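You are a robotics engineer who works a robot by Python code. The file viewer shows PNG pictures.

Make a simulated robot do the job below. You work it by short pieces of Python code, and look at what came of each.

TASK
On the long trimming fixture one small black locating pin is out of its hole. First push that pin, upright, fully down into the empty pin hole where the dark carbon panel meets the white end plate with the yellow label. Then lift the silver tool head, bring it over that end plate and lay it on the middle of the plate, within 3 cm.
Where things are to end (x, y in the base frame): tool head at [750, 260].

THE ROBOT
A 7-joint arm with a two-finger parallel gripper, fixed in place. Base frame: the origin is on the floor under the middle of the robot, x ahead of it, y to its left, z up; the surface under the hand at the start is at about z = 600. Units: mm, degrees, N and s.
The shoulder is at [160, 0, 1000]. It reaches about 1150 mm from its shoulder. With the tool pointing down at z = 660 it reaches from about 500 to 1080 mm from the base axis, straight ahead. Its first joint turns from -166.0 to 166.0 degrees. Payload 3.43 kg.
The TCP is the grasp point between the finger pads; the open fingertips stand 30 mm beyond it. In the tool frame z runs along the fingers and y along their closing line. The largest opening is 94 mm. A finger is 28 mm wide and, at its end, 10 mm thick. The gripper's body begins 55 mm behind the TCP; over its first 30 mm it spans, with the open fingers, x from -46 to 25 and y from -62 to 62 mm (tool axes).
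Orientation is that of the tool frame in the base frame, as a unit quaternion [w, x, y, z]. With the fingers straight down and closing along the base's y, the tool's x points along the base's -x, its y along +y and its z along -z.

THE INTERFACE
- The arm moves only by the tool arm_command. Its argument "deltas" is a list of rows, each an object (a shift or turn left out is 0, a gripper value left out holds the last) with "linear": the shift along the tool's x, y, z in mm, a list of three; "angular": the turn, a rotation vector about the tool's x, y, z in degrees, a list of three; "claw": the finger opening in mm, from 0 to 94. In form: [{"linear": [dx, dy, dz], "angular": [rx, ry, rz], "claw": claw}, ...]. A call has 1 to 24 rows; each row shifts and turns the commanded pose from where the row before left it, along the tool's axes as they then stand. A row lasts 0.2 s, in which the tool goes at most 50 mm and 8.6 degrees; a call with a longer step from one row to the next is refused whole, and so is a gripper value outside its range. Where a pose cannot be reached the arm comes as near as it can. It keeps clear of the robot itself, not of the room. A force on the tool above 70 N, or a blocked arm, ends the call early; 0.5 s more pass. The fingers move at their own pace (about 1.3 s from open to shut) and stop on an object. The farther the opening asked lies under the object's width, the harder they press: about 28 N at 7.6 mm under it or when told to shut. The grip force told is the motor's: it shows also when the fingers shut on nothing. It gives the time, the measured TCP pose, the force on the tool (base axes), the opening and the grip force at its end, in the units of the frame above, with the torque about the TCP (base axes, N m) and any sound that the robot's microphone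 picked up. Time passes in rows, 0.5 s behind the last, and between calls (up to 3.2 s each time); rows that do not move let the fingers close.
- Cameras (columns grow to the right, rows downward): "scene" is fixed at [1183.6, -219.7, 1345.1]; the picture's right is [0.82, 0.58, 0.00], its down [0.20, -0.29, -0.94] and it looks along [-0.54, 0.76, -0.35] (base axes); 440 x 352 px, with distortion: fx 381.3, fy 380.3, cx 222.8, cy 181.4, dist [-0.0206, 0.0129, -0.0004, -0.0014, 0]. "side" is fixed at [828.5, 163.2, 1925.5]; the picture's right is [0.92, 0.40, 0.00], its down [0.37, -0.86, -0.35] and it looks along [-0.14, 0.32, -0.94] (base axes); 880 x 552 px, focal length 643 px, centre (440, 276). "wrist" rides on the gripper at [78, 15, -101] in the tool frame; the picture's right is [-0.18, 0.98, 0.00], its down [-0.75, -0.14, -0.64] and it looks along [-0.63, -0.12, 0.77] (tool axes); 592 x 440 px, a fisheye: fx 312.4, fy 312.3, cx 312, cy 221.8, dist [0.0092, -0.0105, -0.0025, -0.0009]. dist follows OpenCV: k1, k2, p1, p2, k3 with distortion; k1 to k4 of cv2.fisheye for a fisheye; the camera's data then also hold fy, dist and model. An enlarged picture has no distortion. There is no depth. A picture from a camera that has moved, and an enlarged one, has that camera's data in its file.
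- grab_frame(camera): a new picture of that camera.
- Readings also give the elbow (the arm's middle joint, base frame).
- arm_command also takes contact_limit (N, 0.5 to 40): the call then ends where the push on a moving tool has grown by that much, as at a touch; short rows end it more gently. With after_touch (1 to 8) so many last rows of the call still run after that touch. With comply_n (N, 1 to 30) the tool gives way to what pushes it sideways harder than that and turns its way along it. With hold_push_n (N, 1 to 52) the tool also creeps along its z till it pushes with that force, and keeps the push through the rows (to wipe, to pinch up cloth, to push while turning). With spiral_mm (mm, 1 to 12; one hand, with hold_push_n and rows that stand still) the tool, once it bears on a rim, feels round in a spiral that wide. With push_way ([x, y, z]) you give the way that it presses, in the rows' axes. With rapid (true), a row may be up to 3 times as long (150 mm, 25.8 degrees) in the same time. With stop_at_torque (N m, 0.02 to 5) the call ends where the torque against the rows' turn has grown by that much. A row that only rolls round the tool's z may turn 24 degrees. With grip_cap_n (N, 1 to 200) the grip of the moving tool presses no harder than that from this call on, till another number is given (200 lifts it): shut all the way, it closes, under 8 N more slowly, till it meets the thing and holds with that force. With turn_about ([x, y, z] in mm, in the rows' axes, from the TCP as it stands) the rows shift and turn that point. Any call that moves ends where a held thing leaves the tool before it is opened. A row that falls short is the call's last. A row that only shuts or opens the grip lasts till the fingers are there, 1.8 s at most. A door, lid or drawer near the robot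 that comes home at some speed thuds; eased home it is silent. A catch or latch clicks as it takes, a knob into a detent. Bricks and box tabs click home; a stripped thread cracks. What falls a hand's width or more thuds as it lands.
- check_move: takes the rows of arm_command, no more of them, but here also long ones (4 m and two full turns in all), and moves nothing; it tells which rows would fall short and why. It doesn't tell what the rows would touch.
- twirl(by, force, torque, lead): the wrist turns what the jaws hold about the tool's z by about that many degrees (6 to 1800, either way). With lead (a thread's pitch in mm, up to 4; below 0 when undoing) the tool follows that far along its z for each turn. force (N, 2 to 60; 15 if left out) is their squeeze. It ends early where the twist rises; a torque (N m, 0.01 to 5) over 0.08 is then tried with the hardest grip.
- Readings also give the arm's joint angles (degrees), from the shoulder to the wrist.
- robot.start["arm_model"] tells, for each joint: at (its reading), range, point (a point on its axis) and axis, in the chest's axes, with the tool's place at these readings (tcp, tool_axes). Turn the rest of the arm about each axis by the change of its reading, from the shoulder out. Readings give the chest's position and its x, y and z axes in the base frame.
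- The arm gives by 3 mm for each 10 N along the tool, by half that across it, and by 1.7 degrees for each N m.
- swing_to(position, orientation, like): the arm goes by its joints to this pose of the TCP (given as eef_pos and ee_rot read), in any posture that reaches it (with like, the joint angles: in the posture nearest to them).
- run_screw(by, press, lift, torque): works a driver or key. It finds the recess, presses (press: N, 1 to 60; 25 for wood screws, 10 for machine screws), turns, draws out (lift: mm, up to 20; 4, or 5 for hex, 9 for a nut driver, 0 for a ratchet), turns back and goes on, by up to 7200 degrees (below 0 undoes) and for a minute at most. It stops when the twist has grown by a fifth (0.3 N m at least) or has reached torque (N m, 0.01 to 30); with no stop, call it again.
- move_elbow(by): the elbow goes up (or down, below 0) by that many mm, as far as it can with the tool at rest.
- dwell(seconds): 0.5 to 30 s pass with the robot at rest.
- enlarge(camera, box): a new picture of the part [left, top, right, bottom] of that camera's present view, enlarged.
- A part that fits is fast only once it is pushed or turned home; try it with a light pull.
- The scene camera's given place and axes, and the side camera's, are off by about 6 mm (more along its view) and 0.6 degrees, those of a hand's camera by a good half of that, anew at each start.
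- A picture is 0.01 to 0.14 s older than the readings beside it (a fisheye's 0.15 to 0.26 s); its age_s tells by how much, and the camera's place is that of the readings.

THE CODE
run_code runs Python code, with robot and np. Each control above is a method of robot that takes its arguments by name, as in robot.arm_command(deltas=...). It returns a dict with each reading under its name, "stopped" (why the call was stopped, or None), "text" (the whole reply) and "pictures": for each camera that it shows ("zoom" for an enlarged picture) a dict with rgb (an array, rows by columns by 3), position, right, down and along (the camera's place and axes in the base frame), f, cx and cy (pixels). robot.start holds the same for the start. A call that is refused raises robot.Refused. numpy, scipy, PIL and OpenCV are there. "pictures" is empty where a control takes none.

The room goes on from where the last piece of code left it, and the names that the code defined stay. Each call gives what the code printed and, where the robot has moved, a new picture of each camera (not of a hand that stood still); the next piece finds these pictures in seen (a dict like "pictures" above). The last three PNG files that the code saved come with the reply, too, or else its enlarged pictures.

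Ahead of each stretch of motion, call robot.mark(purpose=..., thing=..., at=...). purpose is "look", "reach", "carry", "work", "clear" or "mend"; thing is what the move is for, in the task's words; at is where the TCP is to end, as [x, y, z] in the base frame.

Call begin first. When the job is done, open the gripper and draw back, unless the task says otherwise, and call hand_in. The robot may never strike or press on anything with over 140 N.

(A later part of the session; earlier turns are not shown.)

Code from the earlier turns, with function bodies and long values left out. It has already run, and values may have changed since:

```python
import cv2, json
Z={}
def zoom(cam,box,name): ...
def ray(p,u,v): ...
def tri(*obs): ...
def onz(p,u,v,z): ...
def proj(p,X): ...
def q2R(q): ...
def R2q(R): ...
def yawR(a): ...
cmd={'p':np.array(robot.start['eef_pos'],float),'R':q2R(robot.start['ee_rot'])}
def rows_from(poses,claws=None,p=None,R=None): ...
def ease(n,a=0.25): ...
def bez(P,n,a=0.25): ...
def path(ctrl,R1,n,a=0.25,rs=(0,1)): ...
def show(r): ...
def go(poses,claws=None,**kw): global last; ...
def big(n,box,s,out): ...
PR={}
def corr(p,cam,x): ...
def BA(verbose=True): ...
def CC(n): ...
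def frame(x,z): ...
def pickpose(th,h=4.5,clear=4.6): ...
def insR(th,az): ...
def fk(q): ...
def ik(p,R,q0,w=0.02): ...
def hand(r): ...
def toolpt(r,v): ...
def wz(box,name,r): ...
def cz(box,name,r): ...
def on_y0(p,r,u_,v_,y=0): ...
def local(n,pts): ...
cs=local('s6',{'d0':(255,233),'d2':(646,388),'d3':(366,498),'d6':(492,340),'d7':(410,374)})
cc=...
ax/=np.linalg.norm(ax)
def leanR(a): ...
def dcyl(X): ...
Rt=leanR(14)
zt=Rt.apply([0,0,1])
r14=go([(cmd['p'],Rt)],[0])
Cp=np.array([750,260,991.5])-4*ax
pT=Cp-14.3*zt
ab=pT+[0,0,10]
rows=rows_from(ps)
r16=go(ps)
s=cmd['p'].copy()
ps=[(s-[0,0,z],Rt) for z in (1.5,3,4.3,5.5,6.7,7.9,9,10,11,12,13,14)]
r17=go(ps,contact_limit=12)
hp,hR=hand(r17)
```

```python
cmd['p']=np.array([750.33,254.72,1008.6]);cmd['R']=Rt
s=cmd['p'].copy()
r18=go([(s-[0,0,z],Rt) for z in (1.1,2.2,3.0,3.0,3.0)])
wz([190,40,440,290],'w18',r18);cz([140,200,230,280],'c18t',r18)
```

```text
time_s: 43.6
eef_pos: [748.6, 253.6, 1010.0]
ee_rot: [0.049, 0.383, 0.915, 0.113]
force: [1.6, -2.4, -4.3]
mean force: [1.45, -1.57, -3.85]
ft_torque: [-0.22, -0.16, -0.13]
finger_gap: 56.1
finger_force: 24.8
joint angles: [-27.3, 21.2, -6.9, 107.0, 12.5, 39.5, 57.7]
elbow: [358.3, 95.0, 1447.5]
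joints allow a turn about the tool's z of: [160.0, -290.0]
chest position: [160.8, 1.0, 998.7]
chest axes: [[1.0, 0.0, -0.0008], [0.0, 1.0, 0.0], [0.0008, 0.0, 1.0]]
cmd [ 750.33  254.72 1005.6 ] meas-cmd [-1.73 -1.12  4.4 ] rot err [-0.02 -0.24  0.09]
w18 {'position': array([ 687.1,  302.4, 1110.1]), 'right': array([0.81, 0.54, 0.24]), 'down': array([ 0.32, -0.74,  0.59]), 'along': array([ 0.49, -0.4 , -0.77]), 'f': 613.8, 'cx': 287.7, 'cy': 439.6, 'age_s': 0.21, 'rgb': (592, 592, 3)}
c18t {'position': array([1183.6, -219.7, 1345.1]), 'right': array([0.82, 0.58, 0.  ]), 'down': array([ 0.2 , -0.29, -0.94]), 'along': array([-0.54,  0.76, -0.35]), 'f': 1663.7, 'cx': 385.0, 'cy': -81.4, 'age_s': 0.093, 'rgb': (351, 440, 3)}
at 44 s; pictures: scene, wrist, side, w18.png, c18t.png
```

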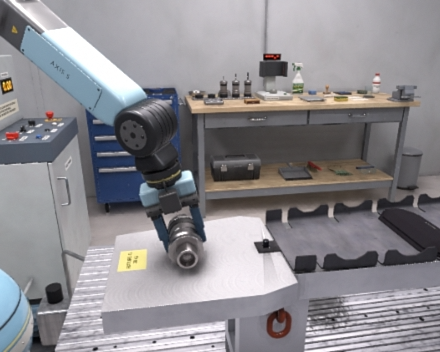

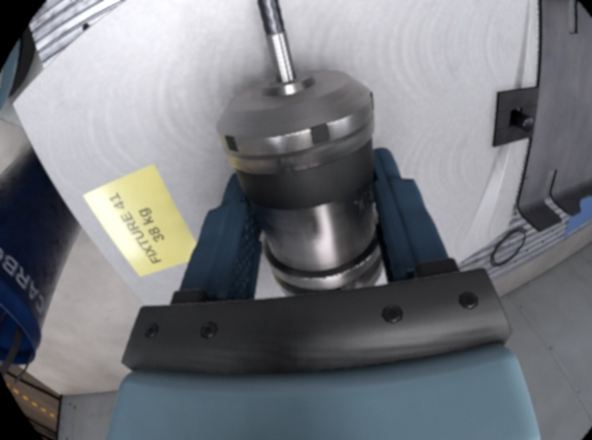

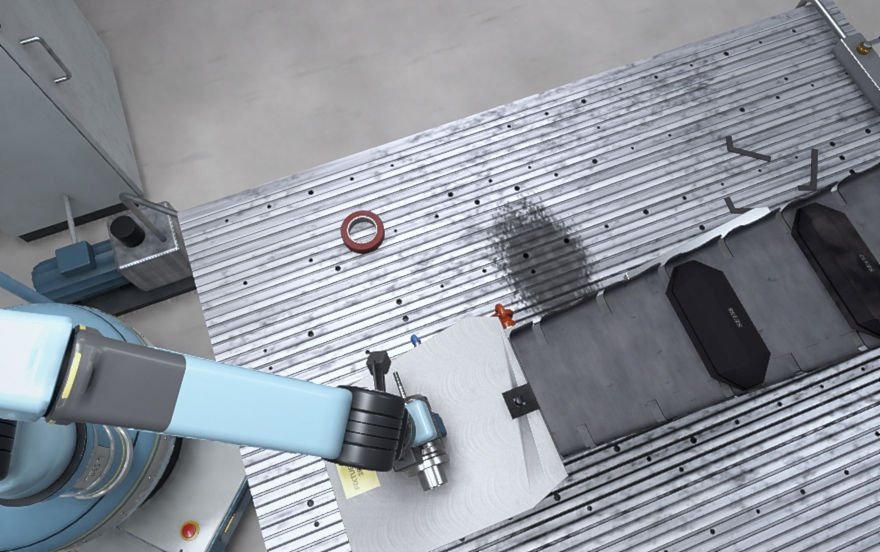

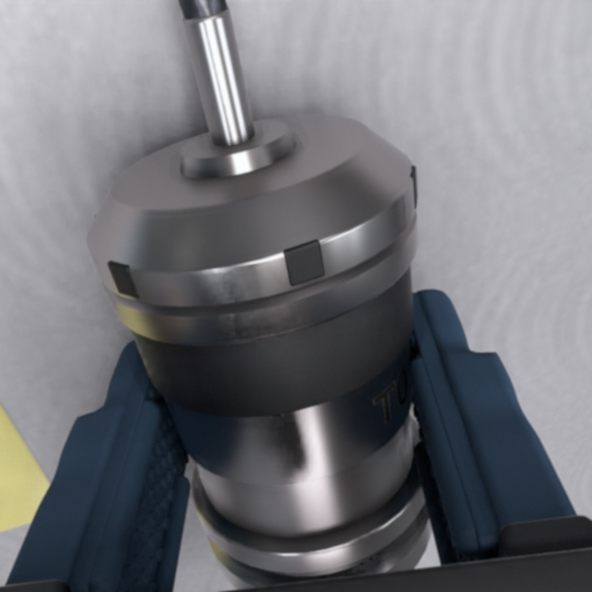

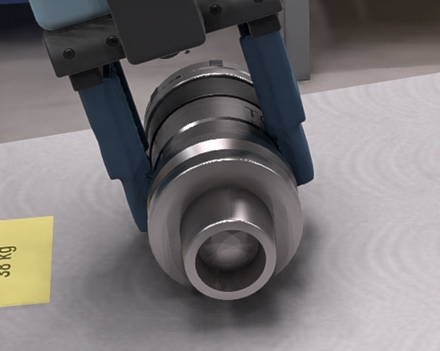

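```python
robot.mark(purpose='clear',thing='silver tool head',at=list(cmd['p']))
r19=go([(cmd['p'],Rt)]*4,[74,None,None,None])
wz([190,40,440,290],'w19',r19);cz([140,200,230,280],'c19t',r19)
```

```text
time_s: 46.2
eef_pos: [748.1, 253.8, 1010.1]
ee_rot: [0.047, 0.383, 0.916, 0.112]
force: [0.3, -0.5, 0.1]
mean force: [-0.01, -0.05, -1.74]
ft_torque: [-0.02, -0.01, 0.03]
finger_gap: 74.5
finger_force: 0.1
joint angles: [-27.3, 21.2, -6.9, 107.0, 12.5, 39.7, 57.8]
elbow: [358.3, 95.0, 1447.5]
joints allow a turn about the tool's z of: [160.0, -290.0]
chest position: [160.6, 1.0, 998.7]
chest axes: [[1.0, 0.0, -0.0006], [0.0, 1.0, 0.0], [0.0006, 0.0, 1.0]]
cmd [ 750.33  254.72 1005.6 ] meas-cmd [-2.23 -0.92  4.5 ] rot err [-0.05  0.02  0.16]
w19 {'position': array([ 686. ,  302.9, 1111.2]), 'right': array([0.81, 0.54, 0.24]), 'down': array([ 0.32, -0.74,  0.59]), 'along': array([ 0.49, -0.4 , -0.77]), 'f': 613.8, 'cx': 287.7, 'cy': 439.6, 'age_s': 0.223, 'rgb': (592, 592, 3)}
c19t {'position': array([1183.6, -219.7, 1345.1]), 'right': array([0.82, 0.58, 0.  ]), 'down': array([ 0.2 , -0.29, -0.94]), 'along': array([-0.54,  0.76, -0.35]), 'f': 1663.7, 'cx': 385.0, 'cy': -81.4, 'age_s': 0.106, 'rgb': (351, 440, 3)}
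at 46 s; pictures: scene, wrist, side, w19.png, c19t.png
```

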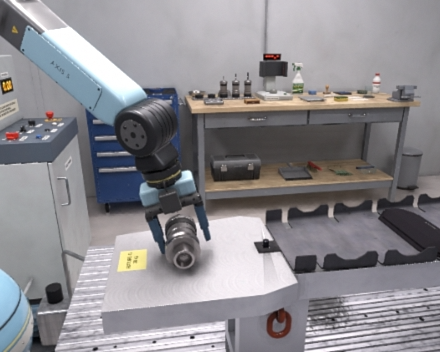

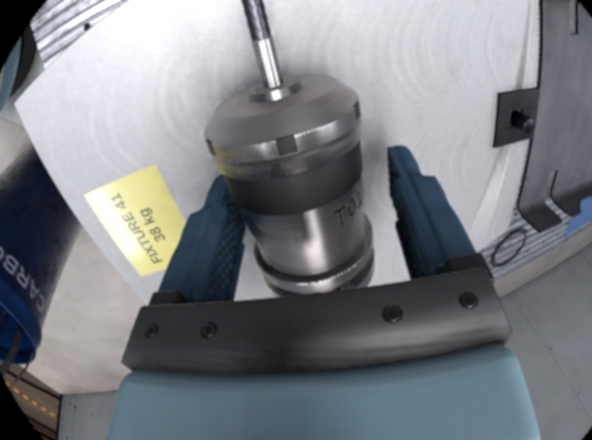

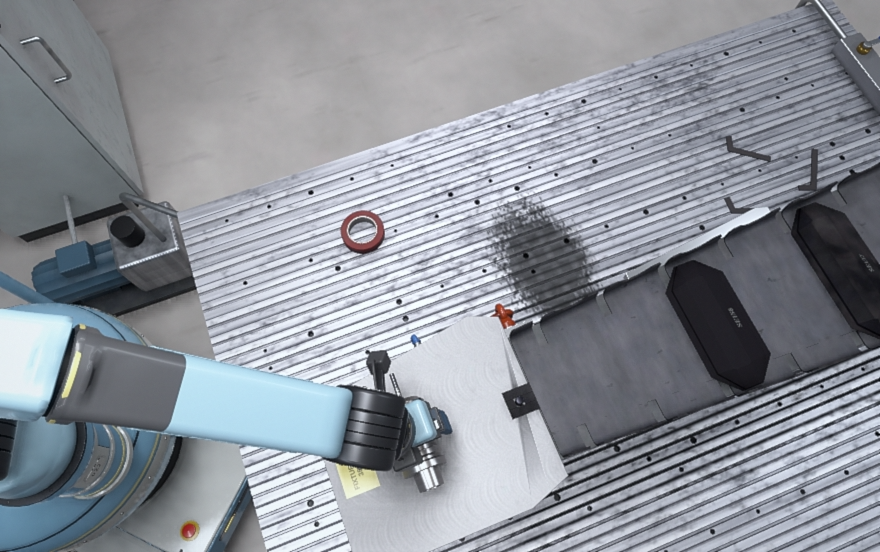

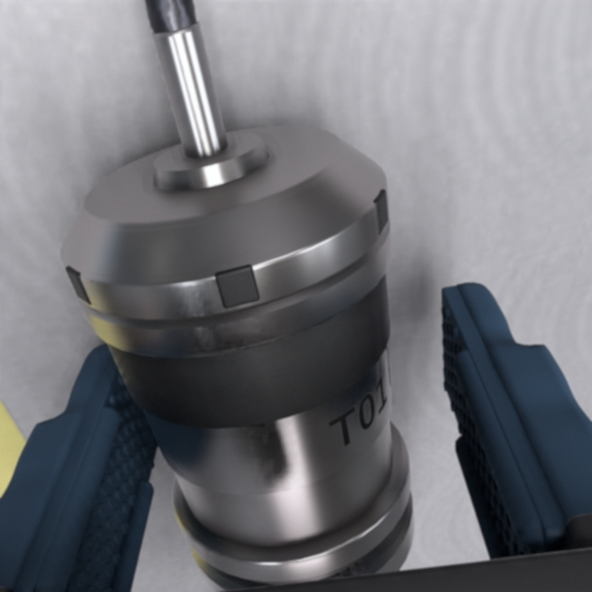

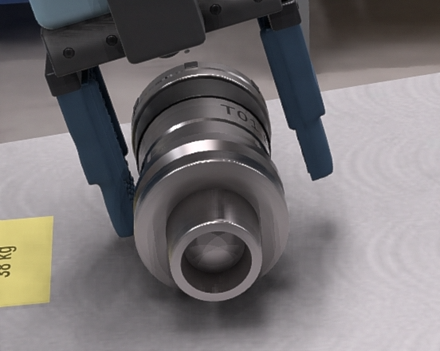

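```python
a=Z['w19']['rgb'].astype(float)
r20=robot.dwell(seconds=1.0);print(r20['text'])
wz([190,40,440,290],'w20',r20);cz([140,200,230,280],'c20t',r20)
g1=cv2.cvtColor(Z['c19t']['rgb'],cv2.COLOR_RGB2GRAY)[200:305,140:290].astype(np.float32);g2=cv2.cvtColor(Z['c20t']['rgb'],cv2.COLOR_RGB2GRAY)[200:305,140:290].astype(np.float32)
print(cv2.phaseCorrelate(g1,g2))
```

```text
time_s: 47.2
eef_pos: [748.1, 253.8, 1010.1]
ee_rot: [0.047, 0.383, 0.916, 0.112]
force: [0.7, 0.3, -0.2]
mean force: [0.09, -0.06, -0.08]
ft_torque: [0.01, -0.01, -0.01]
finger_gap: 74.5
finger_force: 0.1
joint angles: [-27.3, 21.2, -6.9, 107.0, 12.4, 39.7, 57.8]
elbow: [358.3, 95.0, 1447.5]
chest position: [160.6, 1.0, 998.7]
chest axes: [[1.0, 0.0, -0.0006], [0.0, 1.0, 0.0], [0.0006, 0.0, 1.0]]
w20 {'position': array([ 686. ,  302.9, 1111.2]), 'right': array([0.81, 0.54, 0.24]), 'down': array([ 0.32, -0.74,  0.59]), 'along': array([ 0.49, -0.4 , -0.77]), 'f': 613.8, 'cx': 287.7, 'cy': 439.6, 'age_s': 0.224, 'rgb': (592, 592, 3)}
c20t {'position': array([1183.6, -219.7, 1345.1]), 'right': array([0.82, 0.58, 0.  ]), 'down': array([ 0.2 , -0.29, -0.94]), 'along': array([-0.54,  0.76, -0.35]), 'f': 1663.7, 'cx': 385.0, 'cy': -81.4, 'age_s': 0.107, 'rgb': (351, 440, 3)}
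((-0.006591457573179582, -0.005991058355036216), 0.9929996441028737)
at 47 s; pictures: scene, wrist, side, w20.png, c20t.png
```

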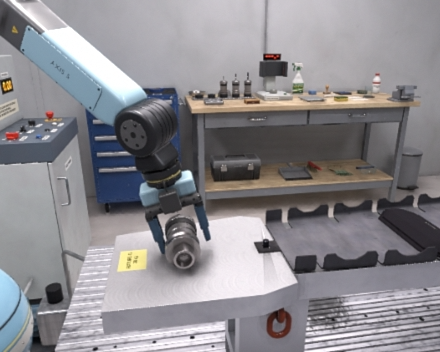

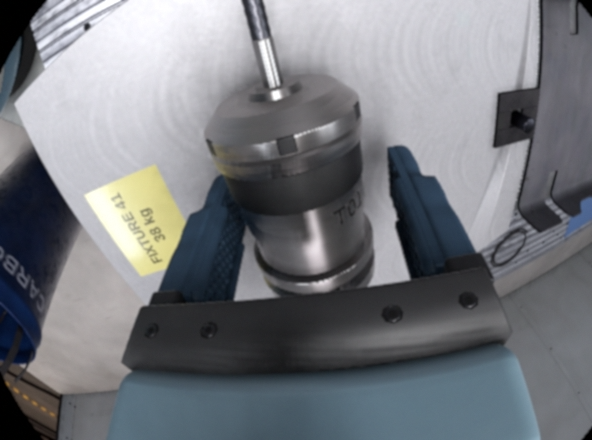

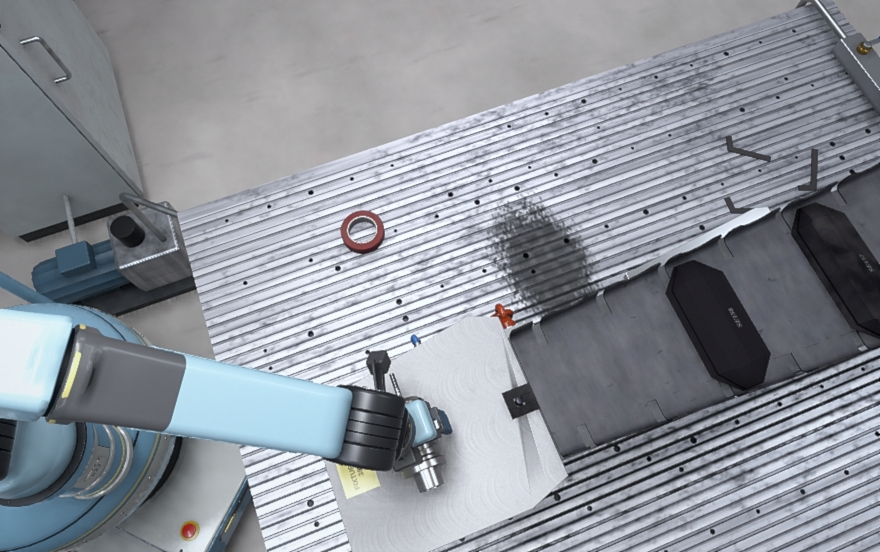

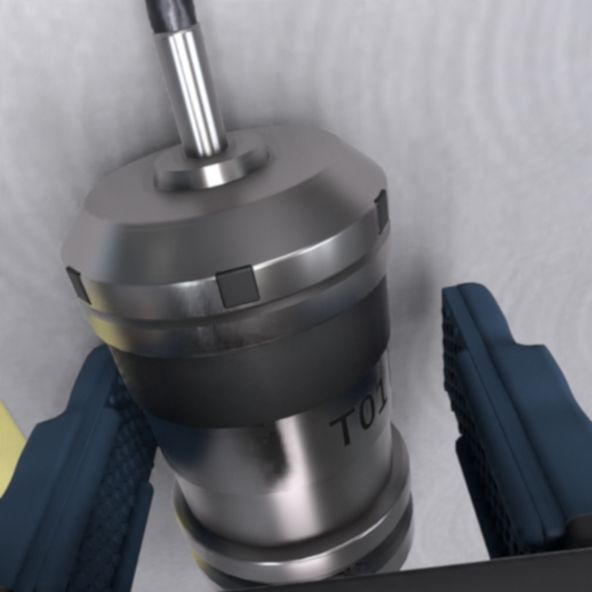

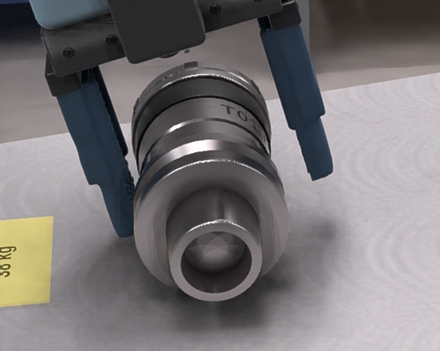

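```python
s=cmd['p'].copy();yt=Rt.apply([0,1,0])
end=s-170*zt-4*yt
robot.mark(purpose='clear',thing='silver tool head',at=list(end))
ps=[(s-1.5*yt-0.5*zt,Rt),(s-3*yt-2*zt,Rt)]+[(s-4*yt-z*zt,Rt) for z in (7,18,36,62,94,125,150,165,170)]
r21=go(ps,[94]+[None]*10)
cz([140,200,290,290],'cF',r21);wz([200,0,420,220],'wF',r21)
zoom('side',[350,340,560,520],'sF');PR['sF']=('side',r21)
```

```text
time_s: 49.8
eef_pos: [717.7, 221.5, 1172.4]
ee_rot: [0.047, 0.383, 0.916, 0.112]
force: [-0.2, 0.5, 0.2]
ft_torque: [-0.03, 0.02, -0.06]
finger_gap: 93.9
finger_force: 0.0
joint angles: [-27.1, 9.6, -8.4, 100.5, 8.6, 57.5, 60.5]
elbow: [274.1, 51.5, 1485.0]
joints allow a turn about the tool's z of: [110.0, -240.0]
chest position: [160.5, 1.0, 998.7]
chest axes: [[1.0, 0.0, -0.0005], [0.0, 1.0, 0.0], [0.0005, 0.0, 1.0]]
cmd [ 718.21  223.2  1169.58] meas-cmd [-0.51 -1.7   2.82] rot err [-0.05  0.02  0.16]
cF {'position': array([1183.6, -219.7, 1345.1]), 'right': array([0.82, 0.58, 0.  ]), 'down': array([ 0.2 , -0.29, -0.94]), 'along': array([-0.54,  0.76, -0.35]), 'f': 1115.8, 'cx': 242.5, 'cy': -11.8, 'age_s': 0.1, 'rgb': (351, 440, 3)}
wF {'position': array([ 656.4,  270.9, 1271.9]), 'right': array([0.81, 0.54, 0.24]), 'down': array([ 0.32, -0.74,  0.59]), 'along': array([ 0.49, -0.4 , -0.77]), 'f': 655.0, 'cx': 301.8, 'cy': 595.6, 'age_s': 0.217, 'rgb': (592, 592, 3)}
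sF {'position': array([ 828.5,  163.2, 1925.5]), 'right': array([0.92, 0.4 , 0.  ]), 'down': array([ 0.37, -0.86, -0.35]), 'along': array([-0.14,  0.32, -0.94]), 'f': 1971.9, 'cx': 394.0, 'cy': -196.3, 'age_s': 0.063, 'rgb': (552, 880, 3)}
at 50 s; pictures: scene, wrist, side, cF.png, wF.png, sF.png
```

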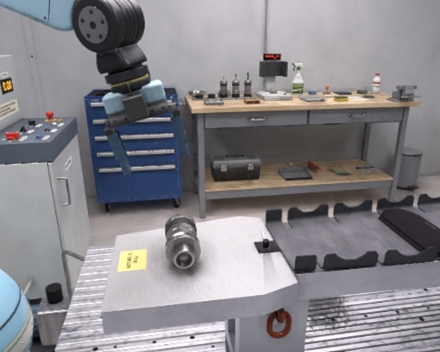

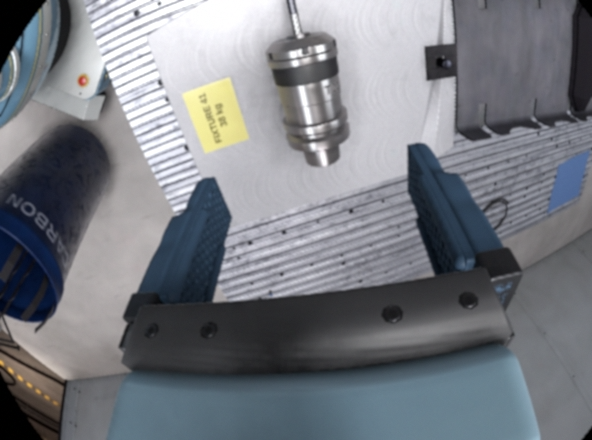

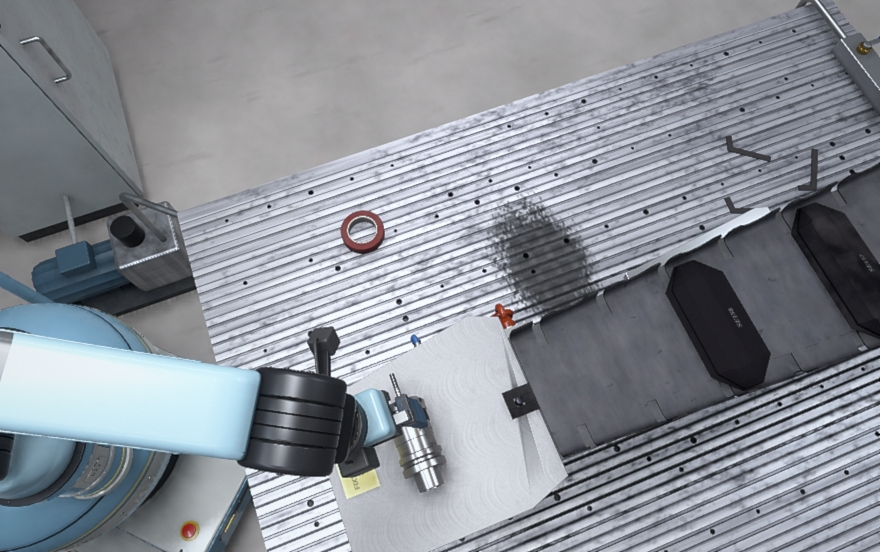

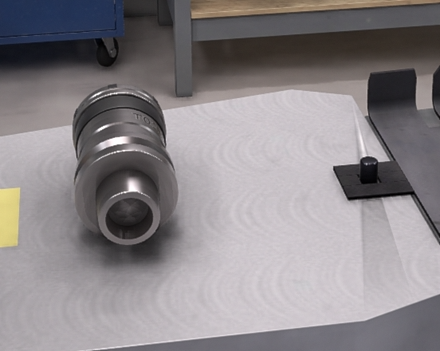

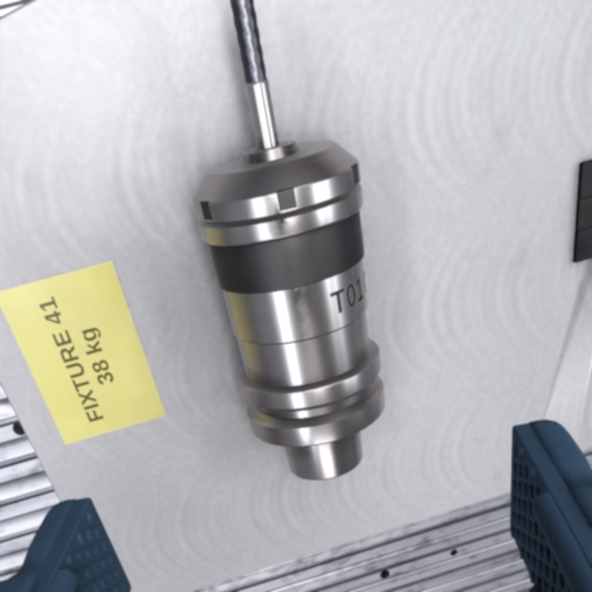

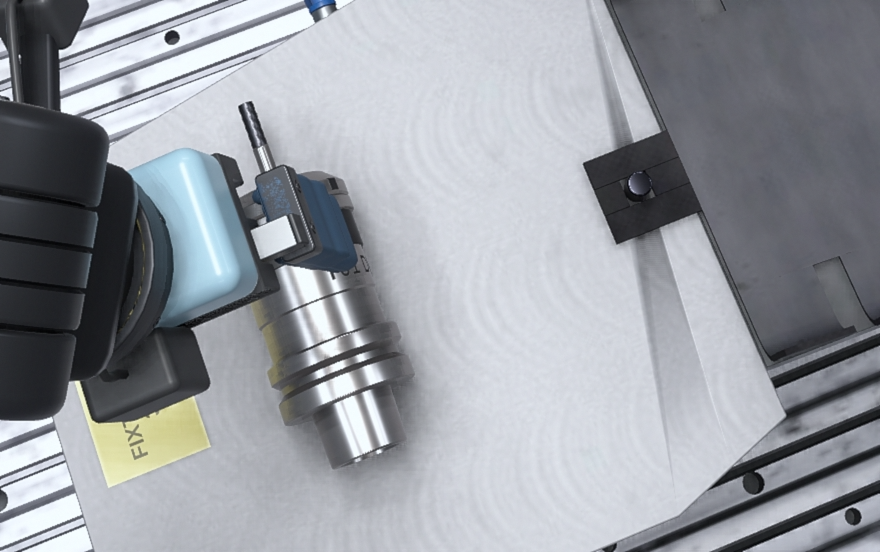

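```python
sF,cF=CC('sF'),CC('cF')
Bf,e=tri((sF,368,456),(cF,129,218));Af=onz(sF,246,104,991);print(Bf,e,Af,np.linalg.norm(Af-Bf))
v=(Af-Bf)/np.linalg.norm(Af-Bf)
for s_ in (65,74,86): X=Bf+s_*v;print(s_,X,np.linalg.norm(X[:2]-[750,260]))
cz([247,218,283,258],'cP',r21);zoom('side',[490,370,550,425],'sP')
print('pin top',tri((cs,443.5,300),(cc,227.5,192.5))[0])
```

```text
[800.07 201.35 992.37] [0.44, 0.44] [681.2  323.29 991.  ] 170.28797749028809
65 [754.7  247.9  991.85] 12.981955118685683
74 [748.41 254.34 991.78] 5.876734257908867
86 [740.04 262.93 991.68] 10.385538703407423
cP {'position': array([1183.6, -219.7, 1345.1]), 'right': array([0.82, 0.58, 0.  ]), 'down': array([ 0.2 , -0.29, -0.94]), 'along': array([-0.54,  0.76, -0.35]), 'f': 3327.4, 'cx': -149.2, 'cy': -320.8, 'age_s': 0.1, 'rgb': (351, 440, 3)}
sP {'position': array([ 828.5,  163.2, 1925.5]), 'right': array([0.92, 0.4 , 0.  ]), 'down': array([ 0.37, -0.86, -0.35]), 'along': array([-0.14,  0.32, -0.94]), 'f': 6453.6, 'cx': -362.9, 'cy': -943.4, 'age_s': 0.063, 'rgb': (552, 880, 3)}
pin top [867.55 367.07 976.05]
at 50 s; pictures: cP.png, sP.png
```

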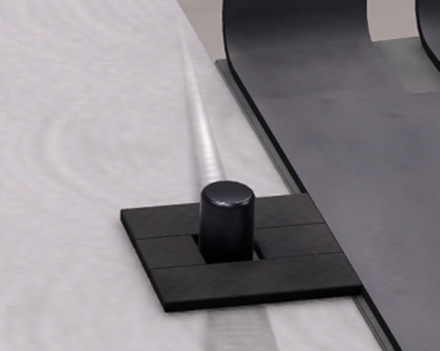

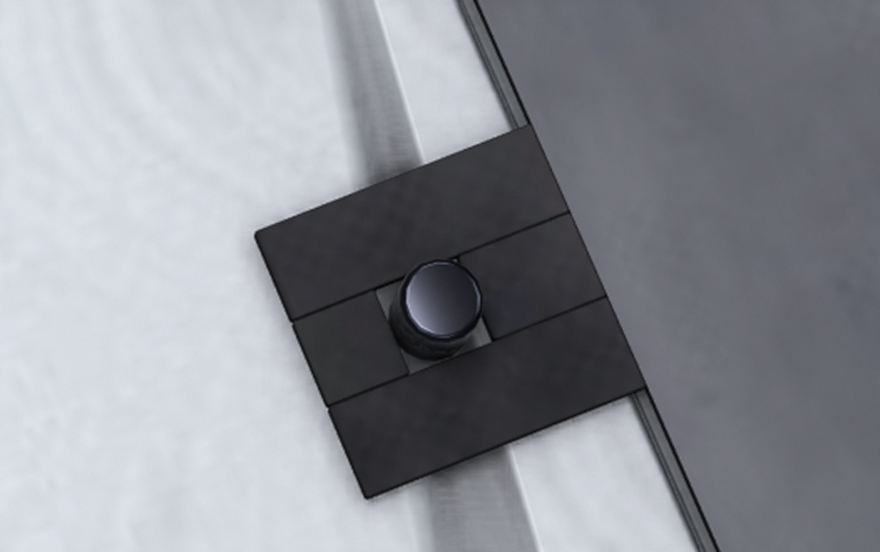

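Request:
hand_in()

```text
Handed in.
```

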